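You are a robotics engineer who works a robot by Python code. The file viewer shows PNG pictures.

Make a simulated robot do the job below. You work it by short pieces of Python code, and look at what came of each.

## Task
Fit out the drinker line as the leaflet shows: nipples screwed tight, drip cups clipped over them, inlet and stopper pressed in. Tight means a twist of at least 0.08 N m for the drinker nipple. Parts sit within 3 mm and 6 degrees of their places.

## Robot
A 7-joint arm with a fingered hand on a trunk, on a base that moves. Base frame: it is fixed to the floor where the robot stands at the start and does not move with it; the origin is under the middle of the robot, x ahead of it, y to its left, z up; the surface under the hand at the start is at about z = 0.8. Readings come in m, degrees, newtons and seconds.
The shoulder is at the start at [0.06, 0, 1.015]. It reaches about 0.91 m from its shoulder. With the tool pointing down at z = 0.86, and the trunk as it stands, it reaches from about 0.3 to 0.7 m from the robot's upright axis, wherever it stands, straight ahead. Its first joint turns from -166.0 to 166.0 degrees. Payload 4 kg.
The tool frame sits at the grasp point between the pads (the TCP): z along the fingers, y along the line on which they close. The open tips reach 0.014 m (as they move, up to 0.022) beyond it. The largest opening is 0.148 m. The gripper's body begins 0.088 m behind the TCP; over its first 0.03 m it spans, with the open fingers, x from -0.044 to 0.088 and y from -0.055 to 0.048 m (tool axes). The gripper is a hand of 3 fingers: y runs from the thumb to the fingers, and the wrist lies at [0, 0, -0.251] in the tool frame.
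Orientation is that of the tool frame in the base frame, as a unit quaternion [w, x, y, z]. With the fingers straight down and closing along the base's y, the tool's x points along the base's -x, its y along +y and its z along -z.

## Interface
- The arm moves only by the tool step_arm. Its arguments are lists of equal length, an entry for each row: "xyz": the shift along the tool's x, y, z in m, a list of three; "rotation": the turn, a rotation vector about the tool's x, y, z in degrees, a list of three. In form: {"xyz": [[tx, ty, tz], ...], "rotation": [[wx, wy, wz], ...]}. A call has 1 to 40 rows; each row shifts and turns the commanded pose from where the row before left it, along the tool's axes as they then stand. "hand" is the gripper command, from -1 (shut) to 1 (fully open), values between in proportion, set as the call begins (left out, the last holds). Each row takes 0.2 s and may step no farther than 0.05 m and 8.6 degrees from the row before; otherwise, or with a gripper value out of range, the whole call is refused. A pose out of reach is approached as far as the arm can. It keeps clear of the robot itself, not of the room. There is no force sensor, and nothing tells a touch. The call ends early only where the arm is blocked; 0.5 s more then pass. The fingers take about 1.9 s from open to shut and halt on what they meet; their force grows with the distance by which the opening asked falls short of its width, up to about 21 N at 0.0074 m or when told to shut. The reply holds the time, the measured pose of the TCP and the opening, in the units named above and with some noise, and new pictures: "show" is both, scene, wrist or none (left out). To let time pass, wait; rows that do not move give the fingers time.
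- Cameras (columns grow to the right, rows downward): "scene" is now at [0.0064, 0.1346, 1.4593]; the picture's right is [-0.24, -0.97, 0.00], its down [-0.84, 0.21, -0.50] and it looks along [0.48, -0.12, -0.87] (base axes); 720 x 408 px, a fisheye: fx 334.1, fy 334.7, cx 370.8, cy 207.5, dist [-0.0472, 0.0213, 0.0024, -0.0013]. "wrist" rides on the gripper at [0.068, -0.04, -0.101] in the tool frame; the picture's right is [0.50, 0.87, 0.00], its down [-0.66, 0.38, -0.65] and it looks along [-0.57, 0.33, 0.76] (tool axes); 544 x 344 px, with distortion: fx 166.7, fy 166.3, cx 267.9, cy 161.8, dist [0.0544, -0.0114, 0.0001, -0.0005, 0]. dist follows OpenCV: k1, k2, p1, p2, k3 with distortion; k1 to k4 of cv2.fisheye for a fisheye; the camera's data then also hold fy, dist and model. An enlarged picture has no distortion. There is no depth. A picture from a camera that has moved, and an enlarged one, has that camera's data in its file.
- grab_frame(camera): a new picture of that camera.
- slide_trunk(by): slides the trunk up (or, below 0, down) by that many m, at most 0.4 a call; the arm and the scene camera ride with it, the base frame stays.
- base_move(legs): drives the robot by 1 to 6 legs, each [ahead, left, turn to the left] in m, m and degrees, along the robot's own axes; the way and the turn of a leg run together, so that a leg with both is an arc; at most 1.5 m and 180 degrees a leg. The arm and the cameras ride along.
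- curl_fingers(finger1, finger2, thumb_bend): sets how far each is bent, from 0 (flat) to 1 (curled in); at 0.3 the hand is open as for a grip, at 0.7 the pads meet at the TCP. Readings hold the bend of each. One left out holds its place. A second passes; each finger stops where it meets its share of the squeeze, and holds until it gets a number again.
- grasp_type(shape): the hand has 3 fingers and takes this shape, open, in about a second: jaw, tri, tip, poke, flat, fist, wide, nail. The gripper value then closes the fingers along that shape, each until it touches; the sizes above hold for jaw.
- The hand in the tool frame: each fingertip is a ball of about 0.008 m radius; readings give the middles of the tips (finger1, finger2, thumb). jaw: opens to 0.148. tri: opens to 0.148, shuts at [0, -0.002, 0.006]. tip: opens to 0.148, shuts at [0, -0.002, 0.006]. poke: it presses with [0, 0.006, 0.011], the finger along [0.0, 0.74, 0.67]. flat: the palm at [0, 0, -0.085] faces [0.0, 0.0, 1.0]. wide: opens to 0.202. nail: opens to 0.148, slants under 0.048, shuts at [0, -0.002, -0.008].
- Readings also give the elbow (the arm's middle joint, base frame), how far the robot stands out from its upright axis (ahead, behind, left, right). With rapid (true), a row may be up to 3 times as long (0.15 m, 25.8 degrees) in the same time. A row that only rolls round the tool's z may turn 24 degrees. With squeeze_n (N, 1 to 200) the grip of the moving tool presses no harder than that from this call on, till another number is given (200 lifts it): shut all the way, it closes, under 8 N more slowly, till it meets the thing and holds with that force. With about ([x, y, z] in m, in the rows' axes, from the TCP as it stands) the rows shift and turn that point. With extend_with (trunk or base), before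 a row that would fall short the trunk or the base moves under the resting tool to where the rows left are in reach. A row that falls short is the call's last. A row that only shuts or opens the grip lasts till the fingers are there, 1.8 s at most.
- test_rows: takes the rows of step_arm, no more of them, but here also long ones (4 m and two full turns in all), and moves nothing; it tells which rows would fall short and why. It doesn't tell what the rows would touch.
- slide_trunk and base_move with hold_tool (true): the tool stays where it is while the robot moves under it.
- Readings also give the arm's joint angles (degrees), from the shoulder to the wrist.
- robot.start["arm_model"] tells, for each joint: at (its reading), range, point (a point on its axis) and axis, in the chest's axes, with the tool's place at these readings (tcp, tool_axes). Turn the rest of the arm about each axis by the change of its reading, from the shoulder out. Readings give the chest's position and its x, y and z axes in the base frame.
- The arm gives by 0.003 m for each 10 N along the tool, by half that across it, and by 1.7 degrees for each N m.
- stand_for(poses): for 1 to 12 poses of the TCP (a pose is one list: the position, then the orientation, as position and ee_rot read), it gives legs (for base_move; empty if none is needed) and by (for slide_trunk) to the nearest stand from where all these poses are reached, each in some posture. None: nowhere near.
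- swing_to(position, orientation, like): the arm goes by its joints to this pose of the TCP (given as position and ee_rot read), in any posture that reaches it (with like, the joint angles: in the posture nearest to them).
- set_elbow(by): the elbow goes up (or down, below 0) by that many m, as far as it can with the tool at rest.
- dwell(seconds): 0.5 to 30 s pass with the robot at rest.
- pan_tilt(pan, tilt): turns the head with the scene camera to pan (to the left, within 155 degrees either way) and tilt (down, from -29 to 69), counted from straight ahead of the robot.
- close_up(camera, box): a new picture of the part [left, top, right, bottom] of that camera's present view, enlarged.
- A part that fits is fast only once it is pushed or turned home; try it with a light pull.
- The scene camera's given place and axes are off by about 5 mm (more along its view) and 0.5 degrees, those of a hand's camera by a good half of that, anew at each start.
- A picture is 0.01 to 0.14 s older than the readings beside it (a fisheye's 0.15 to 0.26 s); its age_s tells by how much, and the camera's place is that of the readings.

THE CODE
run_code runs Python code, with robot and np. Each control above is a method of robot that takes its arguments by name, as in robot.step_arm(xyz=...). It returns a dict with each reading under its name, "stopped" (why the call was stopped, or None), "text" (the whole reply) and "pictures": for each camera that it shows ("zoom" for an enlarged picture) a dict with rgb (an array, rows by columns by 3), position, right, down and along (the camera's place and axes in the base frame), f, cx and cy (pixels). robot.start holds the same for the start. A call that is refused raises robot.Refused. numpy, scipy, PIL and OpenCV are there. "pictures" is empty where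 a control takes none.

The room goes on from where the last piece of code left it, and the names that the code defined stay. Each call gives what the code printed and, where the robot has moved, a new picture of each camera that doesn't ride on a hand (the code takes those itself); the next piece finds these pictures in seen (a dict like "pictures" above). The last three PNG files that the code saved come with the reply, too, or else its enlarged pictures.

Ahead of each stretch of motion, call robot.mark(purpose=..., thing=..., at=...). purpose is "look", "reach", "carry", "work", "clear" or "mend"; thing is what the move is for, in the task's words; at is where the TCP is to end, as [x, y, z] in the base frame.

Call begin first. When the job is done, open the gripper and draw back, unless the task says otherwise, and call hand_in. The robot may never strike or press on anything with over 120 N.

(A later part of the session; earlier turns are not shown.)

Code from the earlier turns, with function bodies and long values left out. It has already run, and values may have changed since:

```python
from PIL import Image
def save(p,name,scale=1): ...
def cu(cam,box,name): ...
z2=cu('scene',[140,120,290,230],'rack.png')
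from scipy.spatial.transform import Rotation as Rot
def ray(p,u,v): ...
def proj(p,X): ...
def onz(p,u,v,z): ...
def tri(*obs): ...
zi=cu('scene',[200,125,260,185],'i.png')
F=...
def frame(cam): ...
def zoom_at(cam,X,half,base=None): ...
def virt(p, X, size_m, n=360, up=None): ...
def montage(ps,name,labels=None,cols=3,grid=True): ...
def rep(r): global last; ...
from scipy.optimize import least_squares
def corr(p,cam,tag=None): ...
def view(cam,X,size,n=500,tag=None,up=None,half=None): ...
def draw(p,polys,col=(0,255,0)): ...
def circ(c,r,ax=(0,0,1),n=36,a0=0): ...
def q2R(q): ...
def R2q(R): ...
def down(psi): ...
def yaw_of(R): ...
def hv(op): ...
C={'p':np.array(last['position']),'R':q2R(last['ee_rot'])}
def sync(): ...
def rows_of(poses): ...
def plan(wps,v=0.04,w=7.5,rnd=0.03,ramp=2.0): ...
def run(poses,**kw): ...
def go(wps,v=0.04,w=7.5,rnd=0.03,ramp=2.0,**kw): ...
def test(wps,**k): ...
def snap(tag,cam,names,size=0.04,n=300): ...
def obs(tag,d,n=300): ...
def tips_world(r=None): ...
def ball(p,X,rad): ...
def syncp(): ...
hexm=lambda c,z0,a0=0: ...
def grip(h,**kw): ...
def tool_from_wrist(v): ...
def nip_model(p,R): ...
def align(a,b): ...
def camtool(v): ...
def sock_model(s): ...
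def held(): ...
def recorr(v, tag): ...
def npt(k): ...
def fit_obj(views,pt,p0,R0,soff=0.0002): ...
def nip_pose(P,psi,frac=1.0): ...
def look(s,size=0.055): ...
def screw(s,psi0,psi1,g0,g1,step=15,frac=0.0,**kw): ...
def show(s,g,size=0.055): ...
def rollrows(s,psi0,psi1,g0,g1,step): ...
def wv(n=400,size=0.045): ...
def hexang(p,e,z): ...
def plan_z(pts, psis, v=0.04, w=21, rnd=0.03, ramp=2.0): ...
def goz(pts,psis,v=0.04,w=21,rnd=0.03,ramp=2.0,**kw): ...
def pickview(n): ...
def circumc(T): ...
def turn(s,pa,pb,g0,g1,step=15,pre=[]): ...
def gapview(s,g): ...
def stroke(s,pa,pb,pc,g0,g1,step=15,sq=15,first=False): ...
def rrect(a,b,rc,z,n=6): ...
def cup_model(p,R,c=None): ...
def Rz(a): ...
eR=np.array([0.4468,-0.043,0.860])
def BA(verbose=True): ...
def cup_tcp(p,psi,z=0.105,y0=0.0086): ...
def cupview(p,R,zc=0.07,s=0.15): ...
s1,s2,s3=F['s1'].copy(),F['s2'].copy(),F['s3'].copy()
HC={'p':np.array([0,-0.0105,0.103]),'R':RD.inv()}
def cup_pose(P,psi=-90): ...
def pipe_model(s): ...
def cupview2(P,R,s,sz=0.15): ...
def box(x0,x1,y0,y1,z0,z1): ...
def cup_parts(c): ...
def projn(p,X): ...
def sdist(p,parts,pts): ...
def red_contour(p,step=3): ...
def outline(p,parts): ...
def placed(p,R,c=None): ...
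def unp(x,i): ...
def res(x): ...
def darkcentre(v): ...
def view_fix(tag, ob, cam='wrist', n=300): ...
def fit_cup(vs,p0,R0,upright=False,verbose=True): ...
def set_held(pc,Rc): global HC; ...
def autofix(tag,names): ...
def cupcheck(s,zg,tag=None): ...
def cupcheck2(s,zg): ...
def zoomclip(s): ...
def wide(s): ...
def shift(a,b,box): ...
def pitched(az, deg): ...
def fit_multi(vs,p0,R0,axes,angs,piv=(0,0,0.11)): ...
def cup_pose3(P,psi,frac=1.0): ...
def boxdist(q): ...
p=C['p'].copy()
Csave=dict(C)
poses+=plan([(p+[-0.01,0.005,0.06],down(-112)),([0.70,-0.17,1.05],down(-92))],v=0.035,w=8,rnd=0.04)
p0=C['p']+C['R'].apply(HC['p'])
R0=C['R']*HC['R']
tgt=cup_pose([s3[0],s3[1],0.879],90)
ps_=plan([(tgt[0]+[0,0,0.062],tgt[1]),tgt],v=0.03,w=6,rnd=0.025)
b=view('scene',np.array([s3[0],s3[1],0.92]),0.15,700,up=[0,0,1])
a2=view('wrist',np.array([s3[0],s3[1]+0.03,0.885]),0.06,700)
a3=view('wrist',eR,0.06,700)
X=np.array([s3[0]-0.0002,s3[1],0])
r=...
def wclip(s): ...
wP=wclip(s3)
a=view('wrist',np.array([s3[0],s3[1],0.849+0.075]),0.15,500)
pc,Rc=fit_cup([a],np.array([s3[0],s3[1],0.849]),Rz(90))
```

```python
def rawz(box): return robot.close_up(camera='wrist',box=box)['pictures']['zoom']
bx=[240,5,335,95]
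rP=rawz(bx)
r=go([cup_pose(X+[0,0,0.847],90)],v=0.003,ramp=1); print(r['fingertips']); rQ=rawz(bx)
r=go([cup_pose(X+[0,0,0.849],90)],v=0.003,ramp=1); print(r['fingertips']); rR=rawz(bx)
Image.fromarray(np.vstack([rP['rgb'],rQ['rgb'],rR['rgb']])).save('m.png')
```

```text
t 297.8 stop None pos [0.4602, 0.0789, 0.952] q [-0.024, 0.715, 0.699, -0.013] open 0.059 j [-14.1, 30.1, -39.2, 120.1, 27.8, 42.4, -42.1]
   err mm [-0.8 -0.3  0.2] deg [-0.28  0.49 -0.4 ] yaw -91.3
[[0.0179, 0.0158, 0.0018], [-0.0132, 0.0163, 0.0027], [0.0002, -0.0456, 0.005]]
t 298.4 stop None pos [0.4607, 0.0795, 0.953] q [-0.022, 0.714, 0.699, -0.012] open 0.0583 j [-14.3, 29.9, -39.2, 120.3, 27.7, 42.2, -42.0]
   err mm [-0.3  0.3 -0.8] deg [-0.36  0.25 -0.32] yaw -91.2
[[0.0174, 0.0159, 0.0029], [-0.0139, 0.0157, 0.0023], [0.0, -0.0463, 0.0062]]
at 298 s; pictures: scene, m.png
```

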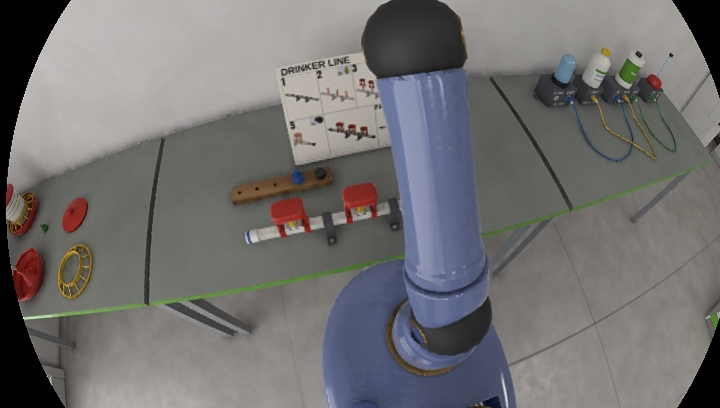

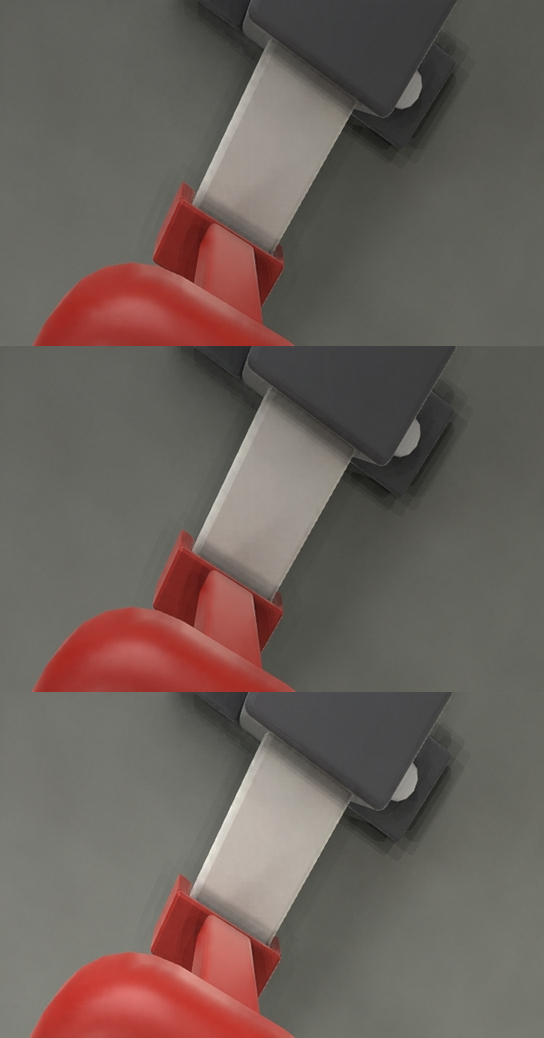

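```python
pts={'clipL':(160,185,205,235),'clipR':(255,240,295,285),'brk1':(240,20,290,60),'brk2':(345,85,400,125),'top':(70,255,170,300)}
for nm,r2 in (('Q',rQ),('R',rR)):
    print(nm,{k:shift(rP,r2,b_).tolist() for k,b_ in pts.items()})
def dist_on(p,sh):
    c=corr(p,'wrist'); A=onz(c,187+sh['clipL'][0],202+sh['clipL'][1],0.874); B=onz(c,271+sh['brk1'][0],40+sh['brk1'][1],0.874); return A,B
z0={k:np.zeros(2) for k in pts}
for nm,r2 in (('P',rP),('Q',rQ),('R',rR)):
    sh=z0 if nm=='P' else {k:shift(rP,r2,b_) for k,b_ in pts.items()}
    A,B=dist_on(r2,sh); print(nm,A,B,np.linalg.norm(A-B),r2['position'])
```

```text
Q {'clipL': [-0.18, 0.77], 'clipR': [-0.69, 0.62], 'brk1': [-0.73, 2.67], 'brk2': [-1.37, 1.9], 'top': [0.33, -1.24]}
R {'clipL': [-2.79, 0.12], 'clipR': [-3.15, -0.69], 'brk1': [-3.37, 1.06], 'brk2': [-4.3, 0.57], 'top': [-2.0, -2.24]}
P [0.4332 0.1226 0.874 ] [0.4347 0.1562 0.874 ] 0.033612981121257095 [0.4286 0.1476 1.0552]
Q [0.4332 0.1203 0.874 ] [0.4346 0.1538 0.874 ] 0.033508078693141694 [0.4285 0.1456 1.0561]
R [0.4348 0.1217 0.874 ] [0.4363 0.1553 0.874 ] 0.03368386209833416 [0.4297 0.1473 1.0563]
at 298 s; pictures: none, as the robot has not moved
```

```python
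robot.mark(purpose='clear',thing='drip cup',at=[0.50,0.06,1.03])
r=grip(hv(0.09)); syncp(); p=C['p'].copy()
ps_=plan([(p+[0,0,0.05],down(-90)),([0.52,0.03,1.03],down(-60))],v=0.035,w=8,rnd=0.02)
r=run(ps_)
robot.mark(purpose='reach',thing='inlet',at=[0.52,0.45,1.03])
r=rep(robot.base_move(legs=[[0.0,0.42,0]])); print(r['chest position']); sync()
snap('S5','scene',['bL','bR','it','st','h1','h2'])
eL=np.array([0.4453,0.545,0.861])
montage([view('scene',eL,0.07,500,up=[0,0,1]),view('scene',F['it']-[0,0,0.025],0.07,500,up=[0,0,1]),view('wrist',eL,0.07,500),view('wrist',F['it']-[0,0,0.025],0.07,500)],'m.png',cols=2)
```

```text
t 300.1 stop None pos [0.461, 0.079, 0.9537] q [-0.023, 0.713, 0.701, -0.012] open 0.0909 j [-14.2, 29.7, -39.2, 120.4, 27.7, 42.1, -42.2]
   tips [[0.0457, 0.0274, 0.0066], [-0.046, 0.0258, 0.0058], [0.0007, -0.0537, 0.0064]] [0.46, 0.46, 0.45]
t 302.2 stop None pos [0.5204, 0.0302, 1.0293] q [-0.001, 0.501, 0.866, -0.002] open 0.0894 j [-6.2, 28.3, -36.3, 103.1, 19.7, 55.2, -68.2]
   err mm [ 0.4  0.2 -0.7] deg [-0.14  0.21 -0.1 ] yaw -60.1
t 305.3 stop None pos [0.5214, 0.448, 1.0295] q [-0.001, 0.501, 0.866, -0.002] open 0.0894 j [-6.3, 28.2, -36.4, 103.2, 19.7, 55.1, -68.1]
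[0.043, 0.6175, 1.1538]
Traceback (most recent call last):
  File "code110", line 10, in <module>
    montage([view('scene',eL,0.07,500,up=[0,0,1]),view('scene',F['it']-[0,0,0.025],0.07,500,up=[0,0,1]),view('wrist',eL,0.07,500),view('wrist',F['it']-[0,0,0.025],0.07,500)],'m.png',cols=2)
                                                                                                        ~~~~^^^^^^^^^^^^^^^^^^^^^
  File "code13", line 16, in view
    z=robot.close_up(camera=cam,box=[int(round(b)) for b in box])['pictures']['zoom']
      ~~~~~~~~~~~~~~^^^^^^^^^^^^^^^^^^^^^^^^^^^^^^^^^^^^^^^^^^^^^
Refused: -9 is not a number from 0 to 344
at 305 s; pictures: scene, snap_scene.png
```

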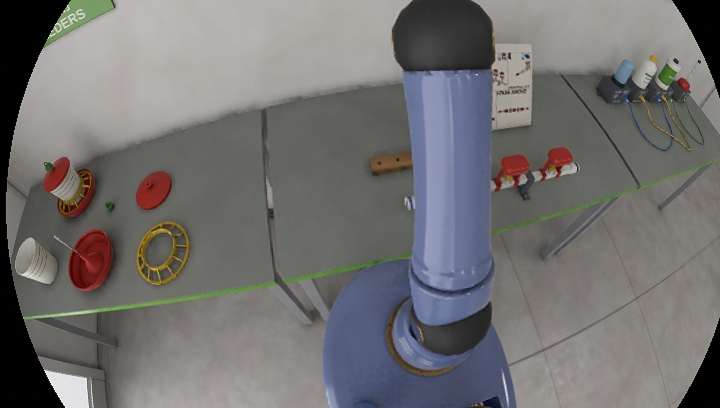

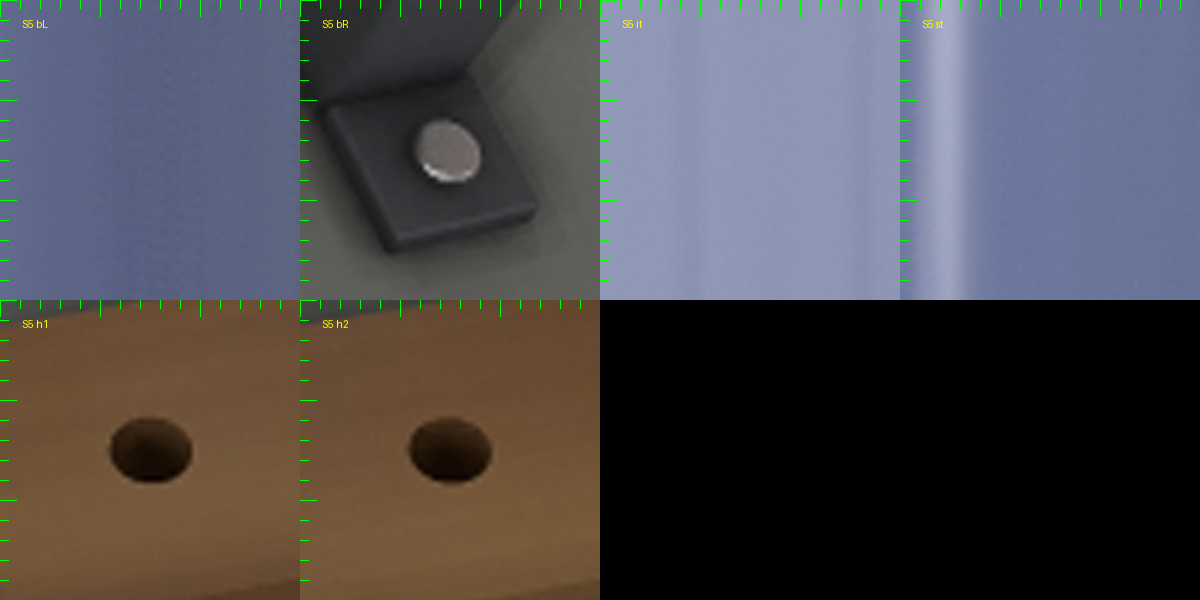

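```python
vL=view('scene',eL,0.07,600,up=[0,0,1])
vL0=virt(corr(z2,'scene','S0'),eL,0.07,600,up=[0,0,1])
Pi=F['it'].copy()
vi=view('wrist',Pi-[0,0,0.025],0.07,600,up=[0,0,1]); vi0=virt(corr(zi,'scene','S0'),Pi-[0,0,0.025],0.07,600,up=[0,0,1])
ZR=0.8236
def inlet_model(b,ax=(0,0,1),R=0.015,h=0.018,L=0.042):
    ax=np.array(ax,float); return [circ(b,R,ax),circ(b+ax*h,R,ax),circ(b+ax*L,0.0047,ax)]
def mouth(e): return [circ(e,0.0165,(0,1,0)),circ(e,0.0105,(0,1,0))]
bI=np.array([Pi[0],Pi[1],ZR])
montage([draw(vL,mouth(eL)),draw(vL0,mouth(eL)),draw(vi,inlet_model(bI)),draw(vi0,inlet_model(bI))],'m.png',cols=2)
c3=view('scene',s3+[0,0.085,0.01],0.28,900,up=[0,0,1]); save(c3,'cups.png')
```

```text
at 305 s; pictures: m.png, cups.png
```

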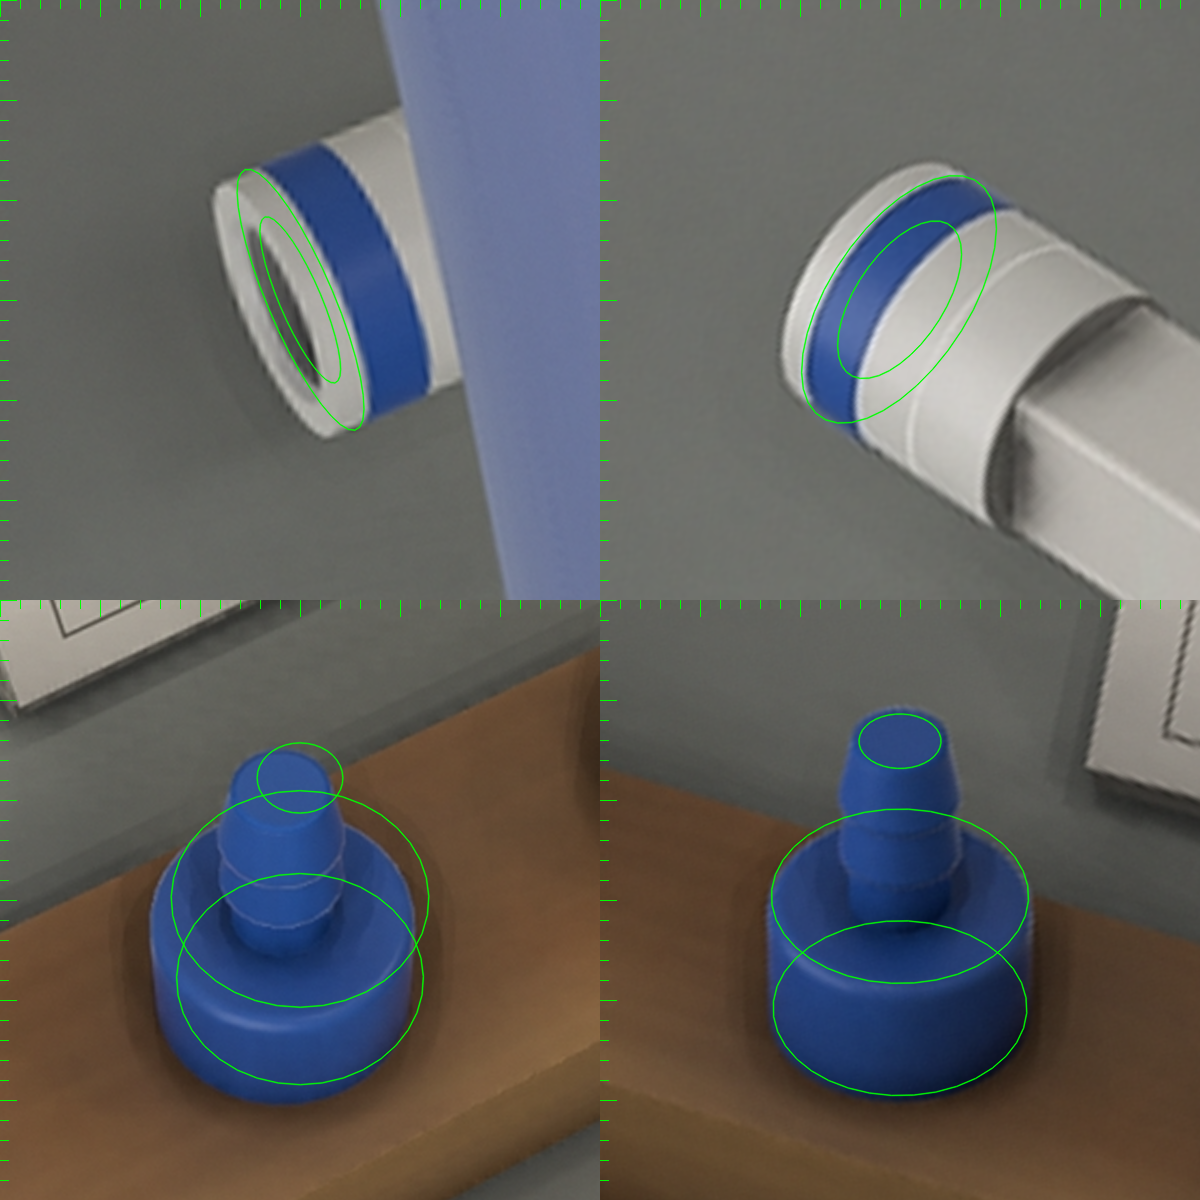

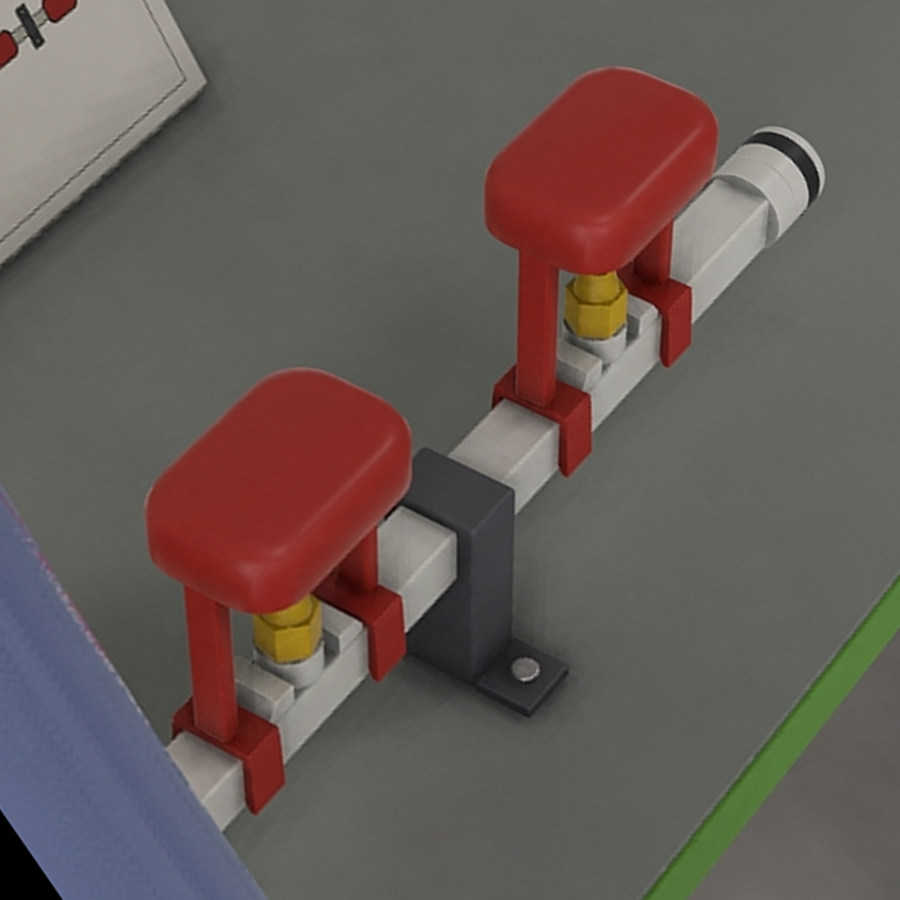

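```python
for s_ in (s2,s3):
    v_=view('scene',s_+[0,0,0.02],0.14,600,up=[0,0,1]); p_,R_=fit_cup([v_],np.array([s_[0],s_[1],0.849]),Rz(90),upright=True); print(p_-s_)
eL=np.array([0.4453,0.5484,0.861]); eR=np.array([0.4458,-0.0468,0.861])
def Rx(a): return Rot.from_euler('x',a,degrees=True)
gI=np.array([Pi[0],Pi[1],0.8398])
for psi in (0,-240):
    wp=[(gI+[0,0,0.08],down(psi))] if psi==0 else [(gI+[0,0,0.15],down(-150)),(gI+[0,0,0.08],down(psi))]
    wp+=[(gI,down(psi)),(gI+[0,0,0.05],down(psi)),([0.57,0.58,0.92],Rx(-45)*down(psi)),(eL+[0.01,0.07,0.01],Rx(-88)*down(psi)),(eL+[0,0.01,0],Rx(-90)*down(psi))]
    xs,rs=rows_of(plan(wp,v=0.1,w=20,rnd=0.0)); print(psi,len(xs),robot.test_rows(xyz=xs,rotation=rs)['text'])
```

```text
cup [0.4463 0.25   0.849 ] axis [-0.0005 -0.      1.    ] yaw 90.1 rms 1.65 n 593
[ 0.0008 -0.0008 -0.0332]
cup [0.4471 0.079  0.8477] axis [-0.0001  0.      1.    ] yaw 90.0 rms 1.02 n 630
[ 0.0014 -0.0017 -0.0345]
0 12 every row is in reach
fingertips at the last pose, as now bent (base frame): [[0.399, 0.553, 0.834], [0.49, 0.553, 0.834], [0.445, 0.553, 0.913]]
-240 18 every row is in reach
fingertips at the last pose, as now bent (base frame): [[0.445, 0.553, 0.913], [0.4, 0.553, 0.835], [0.491, 0.553, 0.834]]
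at 305 s; pictures: scene, 734_zoom.png, 736_zoom.png
```

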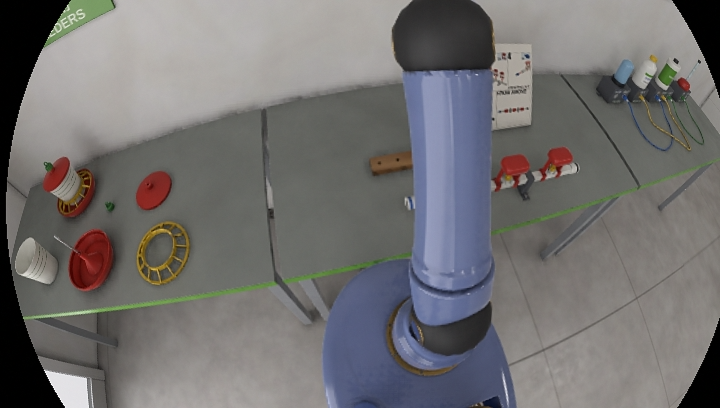

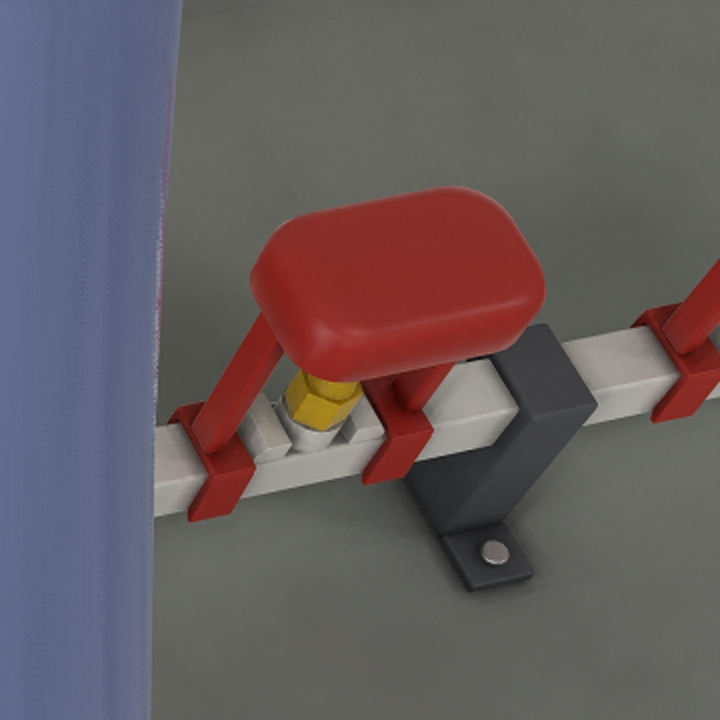

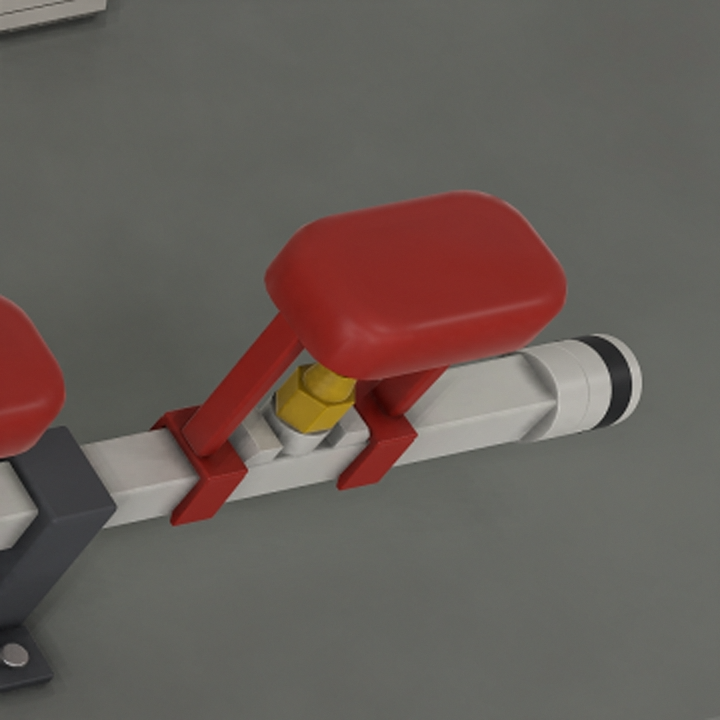

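```python
robot.mark(purpose='reach',thing='inlet',at=gI.tolist())
r=go([(gI+[-0.005,0,0.12],down(-60)),(gI+[0,0,0.04],down(-60))],v=0.03,hand=hv(0.05)); print(r['fingertips'])
def inlet_model(b,ax=(0,0,1),R=0.0155,h=0.0165,L=0.042):
    ax=np.array(ax,float); return [circ(b,R,ax),circ(b+ax*h,R,ax),circ(b+ax*L,0.005,ax)]
a=view('wrist',Pi-[0,0,0.025],0.07,600); b=view('scene',Pi-[0,0,0.0],0.10,600,up=[0,0,1])
T=tips_world()
montage([draw(a,inlet_model(bI)),draw(b,inlet_model(bI)+[ball(b,X_,0.008) for X_ in T])],'m.png')
```

```text
t 307.6 stop None pos [0.6152, 0.395, 0.8802] q [0.001, 0.501, 0.866, 0.0] open 0.05 j [7.1, 57.4, -27.0, 78.4, 29.4, 51.0, -71.7]
   err mm [ 0.  -0.9  0.4] deg [-0.06 -0.1  -0.1 ] yaw -60.1
[[0.0274, 0.0162, 0.0055], [-0.0282, 0.0158, 0.0061], [-0.0002, -0.0328, 0.0057]]
at 308 s; pictures: scene, m.png
```

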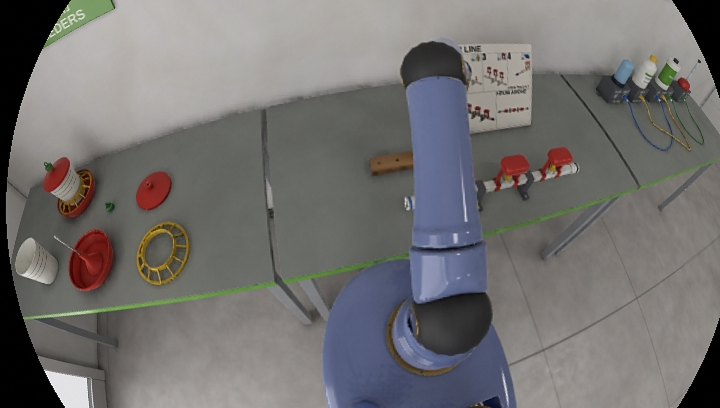

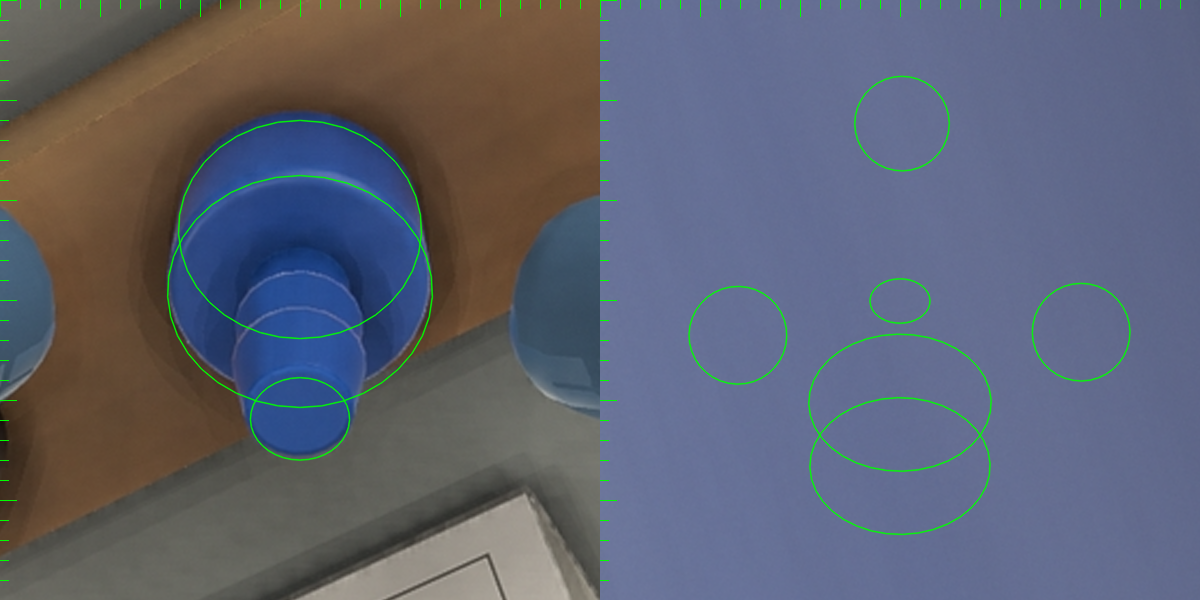

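```python
r=go([(gI+[0,0.0004,0],down(-60))],v=0.015)
r=grip(-1,squeeze_n=200); r=rep(robot.dwell(seconds=0.5)); print(r['fingertips'],circumc(r['fingertips']))
a=view('wrist',Pi-[0,0,0.025],0.08,700)
montage([draw(a,inlet_model(bI))],'m.png')
```

```text
t 308.8 stop None pos [0.6139, 0.397, 0.8381] q [0.001, 0.5, 0.866, 0.0] open 0.05 j [8.1, 61.4, -25.0, 78.1, 30.3, 47.0, -72.3]
   err mm [-1.3  0.7 -1.7] deg [-0.06 -0.1  -0.  ] yaw -60.0
t 310.7 stop None pos [0.614, 0.397, 0.8383] q [0.001, 0.501, 0.866, 0.0] open 0.0285 j [8.1, 61.4, -25.0, 78.1, 30.4, 47.0, -72.3]
   tips [[0.0173, 0.0105, 0.0049], [-0.0177, 0.0096, 0.0048], [-0.0002, -0.0188, 0.0056]] [0.64, 0.64, 0.63]
t 311.2 stop None pos [0.614, 0.397, 0.8384] q [0.001, 0.501, 0.866, 0.0] open 0.0285 j [8.1, 61.4, -25.0, 78.1, 30.4, 47.0, -72.3]
[[0.0173, 0.0105, 0.0049], [-0.0164, 0.0102, 0.0053], [-0.0002, -0.0188, 0.0056]] [0.0005 0.0006]
at 311 s; pictures: scene, m.png
```

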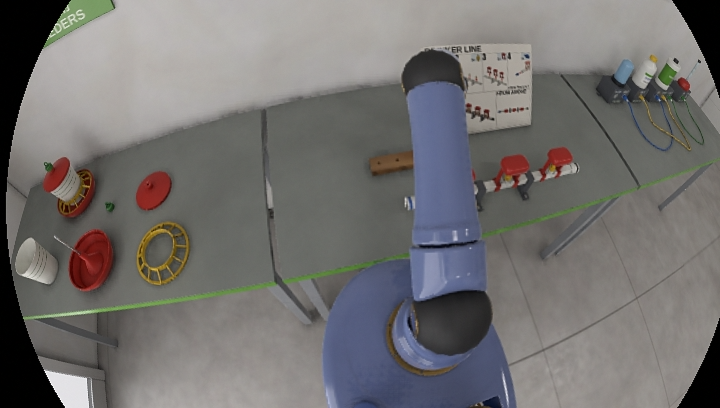

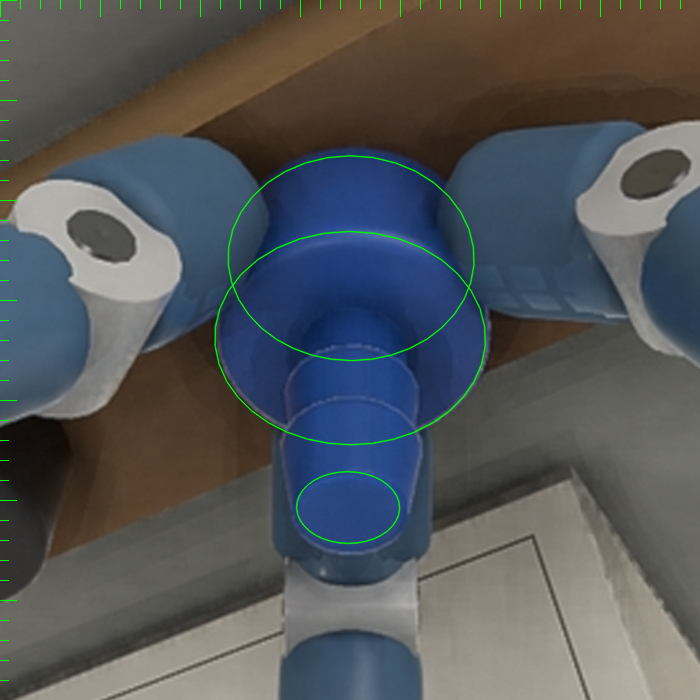

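```python
p=C['p'].copy(); RL=Rx(-90)*down(0)
pre=eL+[0,0.047,0]
poses=[(p+[0,0,0.004],C['R']),(p+[0,0,0.012],C['R']),(p+[0,0,0.024],C['R'])]
Csave=dict(C); C['p']=poses[-1][0]
poses+=plan([(p+[0,0.005,0.065],down(-58)),([0.575,0.57,0.925],Rx(-42)*down(-25)),(pre+[0.015,0.03,0.02],Rx(-86)*down(-2)),(pre+[0,0.008,0.002],RL),(pre,RL)],v=0.03,w=7,rnd=0.025); C.update(Csave)
xs,rs=rows_of(poses); print(len(poses),robot.test_rows(xyz=xs,rotation=rs)['text'])
robot.mark(purpose='carry',thing='inlet',at=(eL+[0,0.015,0]).tolist())
r=run(poses+[poses[-1]]); print(r['fingertips'],r['elbow'])
def plug_model(c,ax,Ls=0.02,Rs=0.0098):
    ax=np.array(ax,float); return [circ(c,0.0155,ax),circ(c+ax*0.0165,0.0155,ax),circ(c-ax*Ls,Rs,ax)]
def mouth(e): return [circ(e,0.016,(0,1,0)),circ(e,0.0103,(0,1,0))]
cb=np.array(last['position'])+q2R(last['ee_rot']).apply([0.0005,0.0006,0.0148])
a=view('wrist',eL+[0,0.025,0],0.075,600,up=[0,0,1]); b=view('scene',eL+[0,0.025,0],0.085,600,up=[0,0,1])
montage([a,b,draw(draw(a,mouth(eL),(255,0,0)),plug_model(cb,(0,1,0))),draw(draw(b,mouth(eL),(255,0,0)),plug_model(cb,(0,1,0)))],'m.png',cols=2)
```

```text
23 every row is in reach
fingertips at the last pose, as now bent (base frame): [[0.428, 0.591, 0.851], [0.462, 0.591, 0.851], [0.445, 0.591, 0.88]]
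t 316.3 stop None pos [0.4439, 0.5952, 0.859] q [-0.001, 0.001, 0.708, -0.706] open 0.028 j [-70.2, 95.0, -42.5, 93.2, -11.6, 70.0, -39.3]
   err mm [-1.4 -0.2 -2. ] deg [ 0.16  0.   -0.16] yaw -0.2
[[0.0173, 0.0105, 0.0049], [-0.0177, 0.0099, 0.0057], [-0.0002, -0.0188, 0.0056]] [0.2395, 0.9205, 1.1024]
at 316 s; pictures: scene, m.png
```

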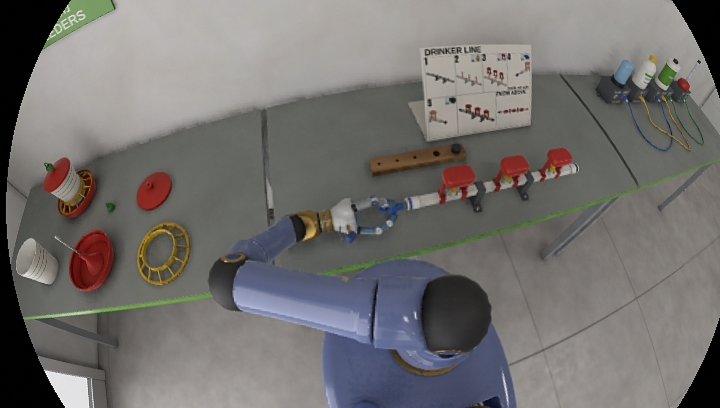

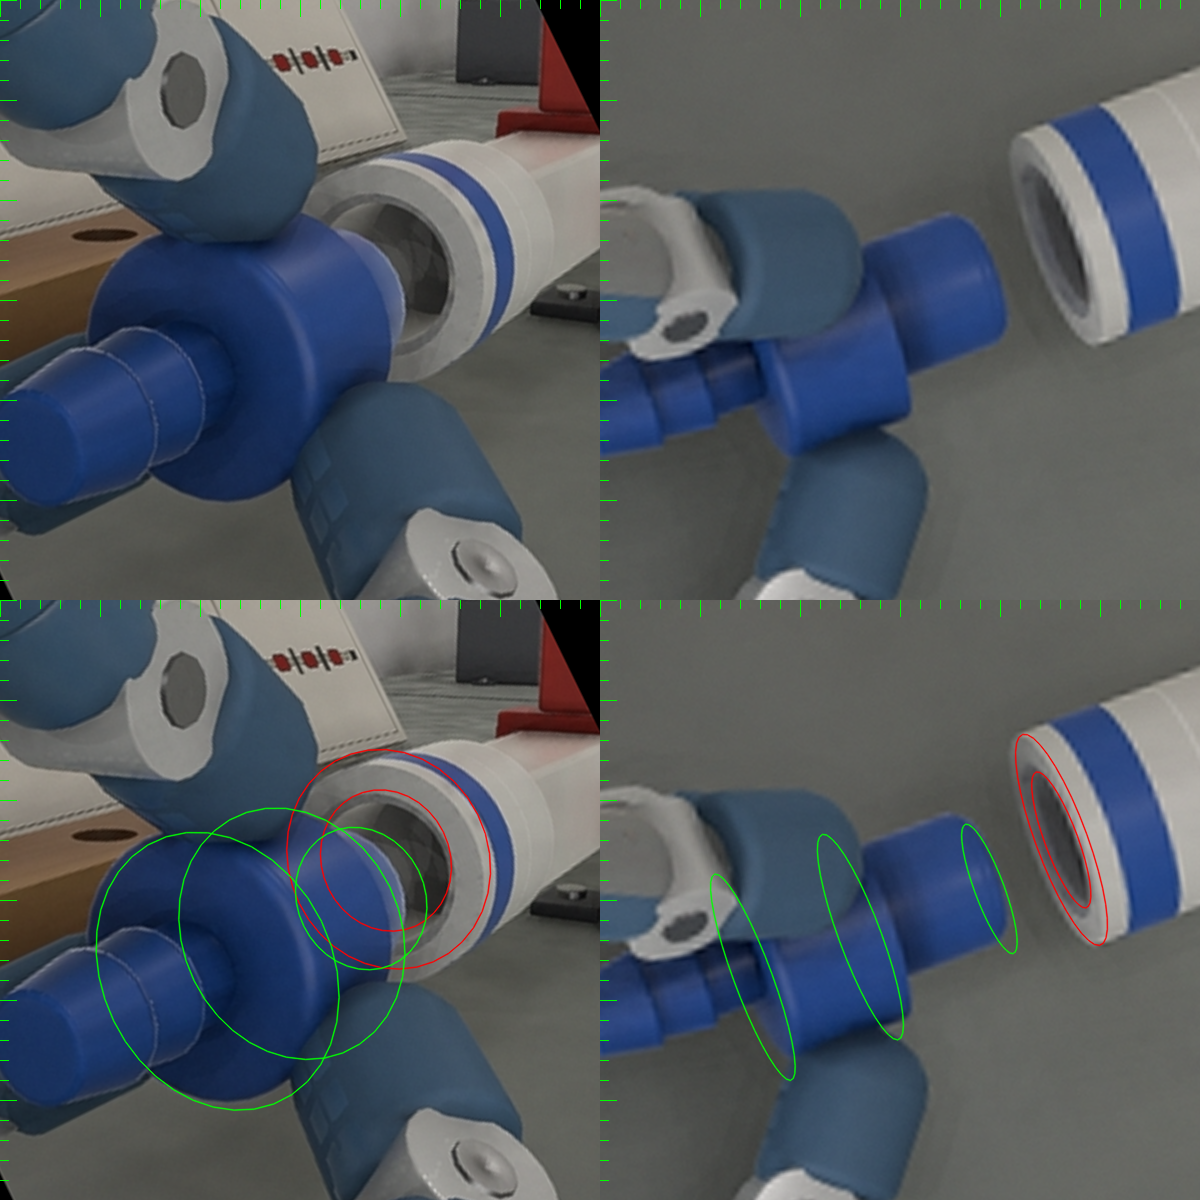

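```python
def revolve(prof,c,ax): return np.vstack([circ(np.array(c)+np.array(ax)*h,r_,ax,32) for h,r_ in prof])
def inlet_parts(c,ax,Ls=0.018):
    return [revolve([(0.0,0.0147),(0.0005,0.0152),(0.015,0.0152),(0.0168,0.0138)],c,ax),revolve([(0,0.0096),(-Ls+0.002,0.0096),(-Ls,0.0082)],c,ax),revolve([(0.032,0.007),(0.042,0.0056)],c,ax)]
def circ_res(v,c,ax,rad,pts):
    out=[]
    for u,w_ in pts:
        o,d=ray(v,u,w_); X_=o+d*((c-o)@ax)/(d@ax); out.append(np.linalg.norm(X_-c)-rad)
    return np.array(out)
def fit_plug(a,b,pa,pb,c0,ax0,parts,extra=None):
    def un(x):
        ax=np.array(ax0,float)+[x[3],0,x[4]]; return c0+x[:3],ax/np.linalg.norm(ax)
    def res(x):
        c,ax=un(x); P=parts(c,ax,0.018+x[5]); out=[]
        for v,pts in((a,pa),(b,pb)):
            if pts: out+=list(sdist(v,P,np.array(pts,float))*np.linalg.norm(c-v['position'])/v['f']/0.0002)
        return np.r_[out,x[:3]/0.003,x[3:5]/0.05,x[5]/0.002]
    s_=least_squares(res,np.zeros(6),x_scale=0.001,loss='soft_l1'); c,ax=un(s_.x); print('plug',c,'axis',ax,'Ls',round(0.018+s_.x[5],4),'cost',round(s_.cost,1)); return c,ax,0.018+s_.x[5]
def shifted(v,d):
    q=dict(v); q['position']=v['position']+d; return q
# mouth in the wrist picture -> correct that picture's place
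mo=[(380,164),(430,178),(470,225),(484,280),(470,335),(430,372),(330,178)]; mi=[(345,203),(385,192),(420,205),(448,245),(455,290),(440,330),(410,345)]
def fix_to_mouth(a,e,mo,mi):
    def res(x):
        v=shifted(a,x[:3]); return np.r_[circ_res(v,e,np.array([0,1.,0]),0.0155+x[3],mo)/0.0002,circ_res(v,e,np.array([0,1.,0]),0.0113+x[4],mi)/0.0002,x[:3]/0.0012,x[3:]/0.0006]
    s_=least_squares(res,np.zeros(5),x_scale=0.001); print('wrist shift mm',s_.x*1000,round(s_.cost,1)); return shifted(a,s_.x[:3])
a2=fix_to_mouth(a,eL,mo,mi)
d0=proj(b,eL); print(d0); k=np.linalg.norm(eL-b['position'])/b['f']; b2=shifted(b,-(459-d0[0])*k*b['right']-(240-d0[1])*k*b['down'])
pa=[(89,330),(100,280),(130,250),(200,498),(240,500),(270,487),(310,213),(330,223),(392,360),(360,236),(380,250),(400,285),(404,320),(60,357),(100,493),(40,505)]
pb=[(275,240),(310,227),(340,215),(315,370),(350,357),(385,345),(385,250),(402,295),(210,450),(250,436),(295,420),(310,400),(175,420),(163,390)]
cI,axI,Ls=fit_plug(a2,b2,pa,pb,cb,(0,1,0),inlet_parts)
print('tip offset from mouth',cI-axI*Ls-eL)
montage([draw(outline(a2,inlet_parts(cI,axI,Ls)),mouth(eL),(255,0,0)),draw(outline(b2,inlet_parts(cI,axI,Ls)),mouth(eL),(255,0,0))],'m.png')
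```

```text
wrist shift mm [ 0.004  -0.6059  1.5682  0.061   0.1268] 8.0
[460.5793 239.4872]
plug [0.4454 0.5777 0.8599] axis [ 0.0288  0.9992 -0.0283] Ls 0.0174 cost 45.0
tip offset from mouth [-0.0004  0.0119 -0.0006]
at 316 s; pictures: m.png
```

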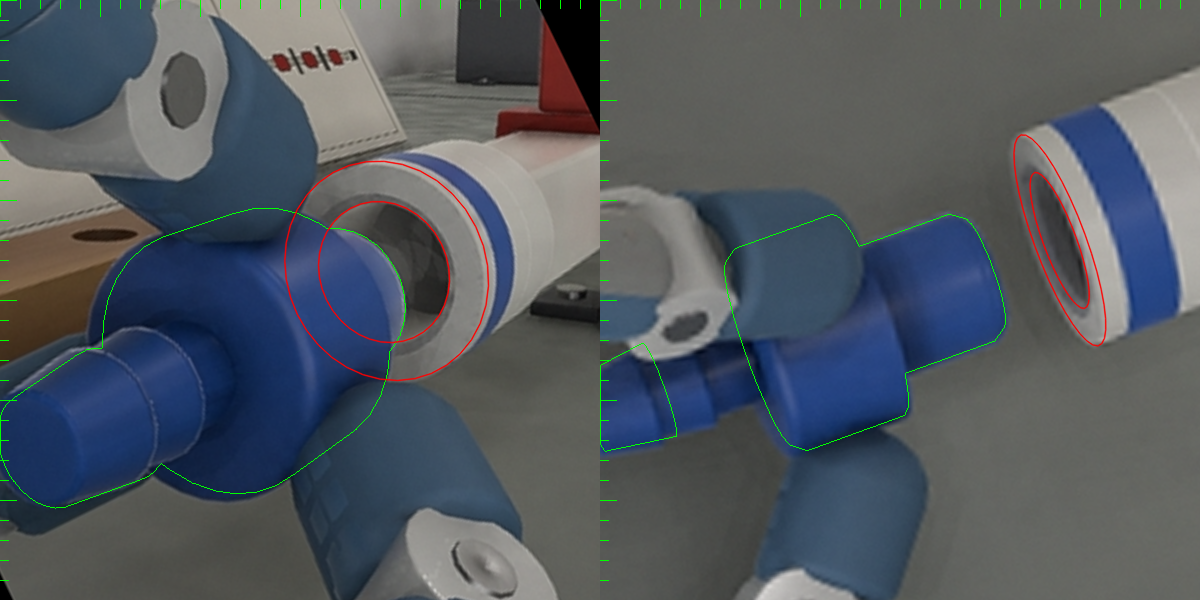

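```python
def set_plug(c,ax,ax_goal,frac=0.6):
    global HP
    HP={'p':C['R'].inv().apply(c-C['p']),'R':Rot.from_rotvec(frac*align(ax,ax_goal).as_rotvec())*C['R']}
def plug_pose(c): return (np.array(c)-HP['R'].apply(HP['p']),HP['R'])
set_plug(cI,axI,(0,1,0))
robot.mark(purpose='work',thing='inlet',at=(eL+[0,0.015,0]).tolist())
r=run([plug_pose(eL+[0,g,0]) for g in (0.027,0.023,0.019,0.016,0.013,0.010,0.007,0.005)]); print(r['fingertips'])
def plugview(e,sg=1):
    a=view('wrist',e+[0,sg*0.012,0],0.065,600,up=[0,0,1]); b=view('scene',e+[0,sg*0.012,0],0.075,600,up=[0,0,1]); return a,b
a,b=plugview(eL); montage([a,b],'m.png')
```

```text
t 318.3 stop None pos [0.4453, 0.5728, 0.8621] q [0.007, -0.005, 0.712, -0.702] open 0.028 j [-70.6, 94.2, -43.6, 98.5, -12.4, 64.3, -39.2]
   err mm [ 0.4  1.7 -0.3] deg [-0.16 -0.16 -0.02] yaw 1.0
[[0.0165, 0.0112, 0.0047], [-0.0188, 0.0108, 0.0051], [0.0002, -0.0176, 0.0032]]
at 318 s; pictures: scene, m.png
```

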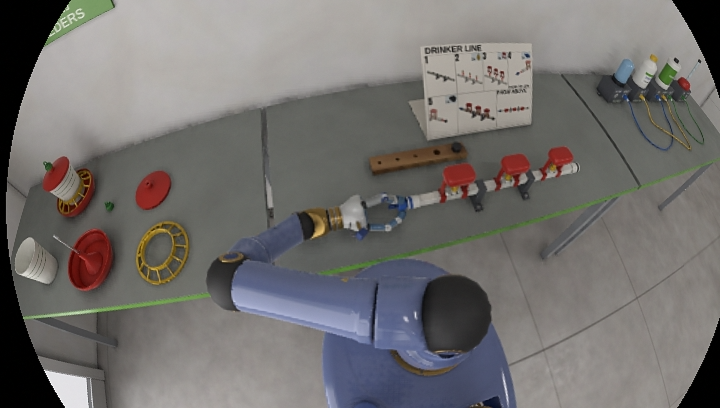

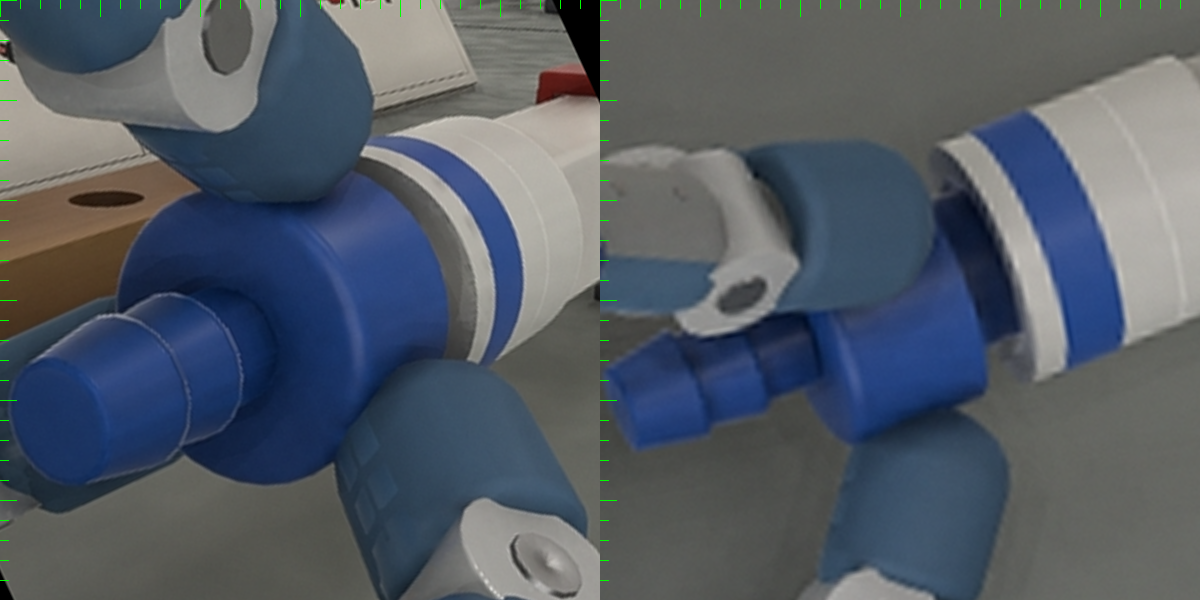

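```python
r=run([plug_pose(eL+[0,g,0]) for g in (0.003,0.001,-0.001,-0.003,-0.005)]); print(r['fingertips'])
a,b=plugview(eL); montage([a,b],'m.png')
```

```text
t 319.5 stop None pos [0.4452, 0.5648, 0.8634] q [0.006, -0.004, 0.713, -0.701] open 0.0283 j [-70.1, 94.4, -43.7, 99.1, -12.6, 63.2, -39.0]
   err mm [0.3 3.7 1. ] deg [-0.   -0.16 -0.18] yaw 0.8
[[0.0165, 0.0112, 0.0047], [-0.0188, 0.0108, 0.0051], [0.0002, -0.0176, 0.0032]]
at 320 s; pictures: scene, m.png
```

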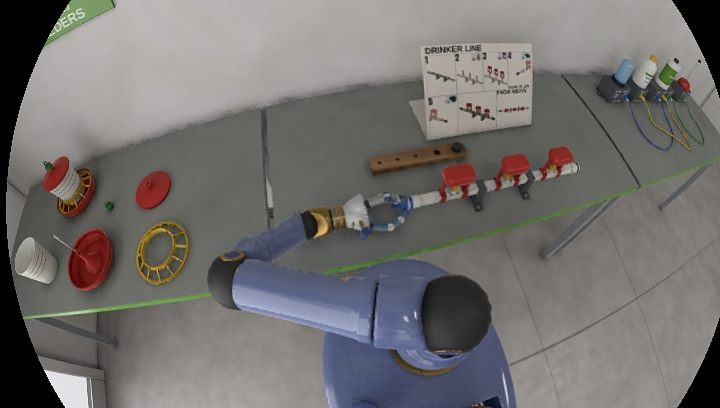

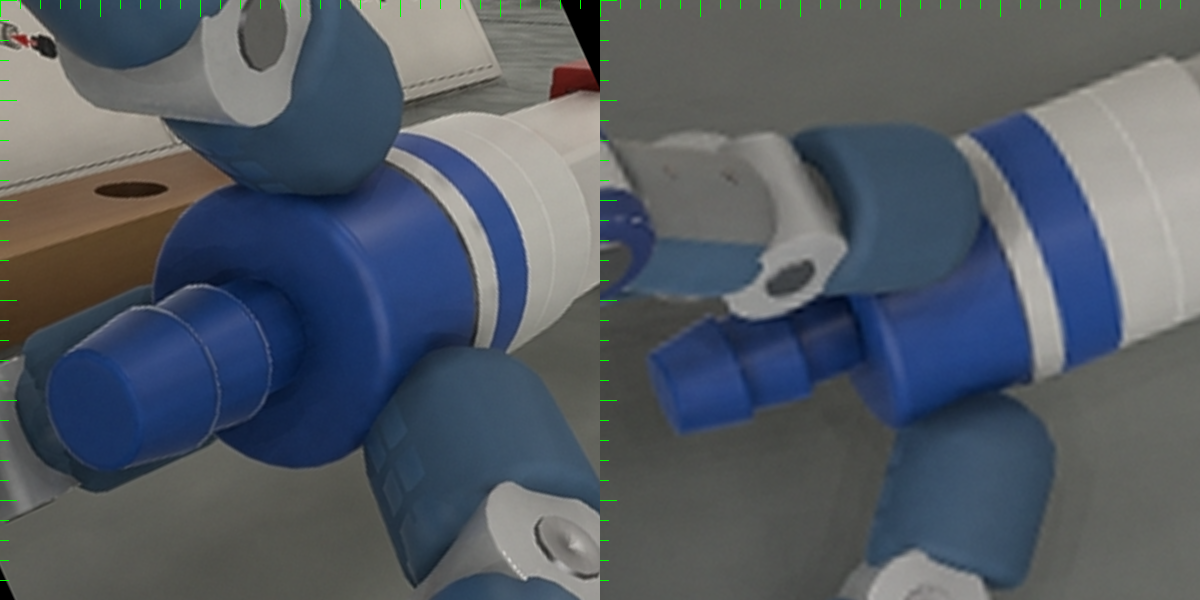

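```python
b0=b
r=run([plug_pose(eL+[0,g,0]) for g in (-0.0065,-0.008,-0.008)]); print(r['fingertips'])
a1,b1=plugview(eL)
bx_pl=(35,335,130,445); bx_pipe=(440,60,590,200)
print('plug',shift(b0,b1,bx_pl),'pipe',shift(b0,b1,bx_pipe))
r=run([plug_pose(eL+[0,g,0]) for g in (-0.005,-0.002,0.0,0.0012)]); print(r['fingertips'])
a2,b2=plugview(eL)
print('plug',shift(b1,b2,bx_pl),'pipe',shift(b1,b2,bx_pipe))
montage([a1,b1,a2,b2],'m.png',cols=2)
```

```text
t 320.2 stop None pos [0.4451, 0.5645, 0.8634] q [0.006, -0.005, 0.713, -0.701] open 0.0284 j [-70.1, 94.3, -43.7, 99.3, -12.7, 63.0, -38.9]
   err mm [0.2 6.4 1. ] deg [-0.   -0.08 -0.1 ] yaw 0.9
[[0.0165, 0.0112, 0.0047], [-0.0188, 0.0108, 0.0051], [0.0002, -0.0176, 0.0032]]
plug [ 2.6  -1.17] pipe [ 2.32 -1.43]
t 321.2 stop None pos [0.4453, 0.5677, 0.863] q [0.005, -0.005, 0.712, -0.702] open 0.0283 j [-70.1, 94.4, -43.5, 98.8, -12.7, 63.7, -38.9]
   err mm [0.4 0.4 0.6] deg [-0.16  0.   -0.18] yaw 0.8
[[0.0165, 0.0112, 0.0047], [-0.0188, 0.0108, 0.0051], [0.0002, -0.0176, 0.0032]]
plug [ 0.36 -1.3 ] pipe [1.7  0.19]
at 321 s; pictures: scene, m.png
```

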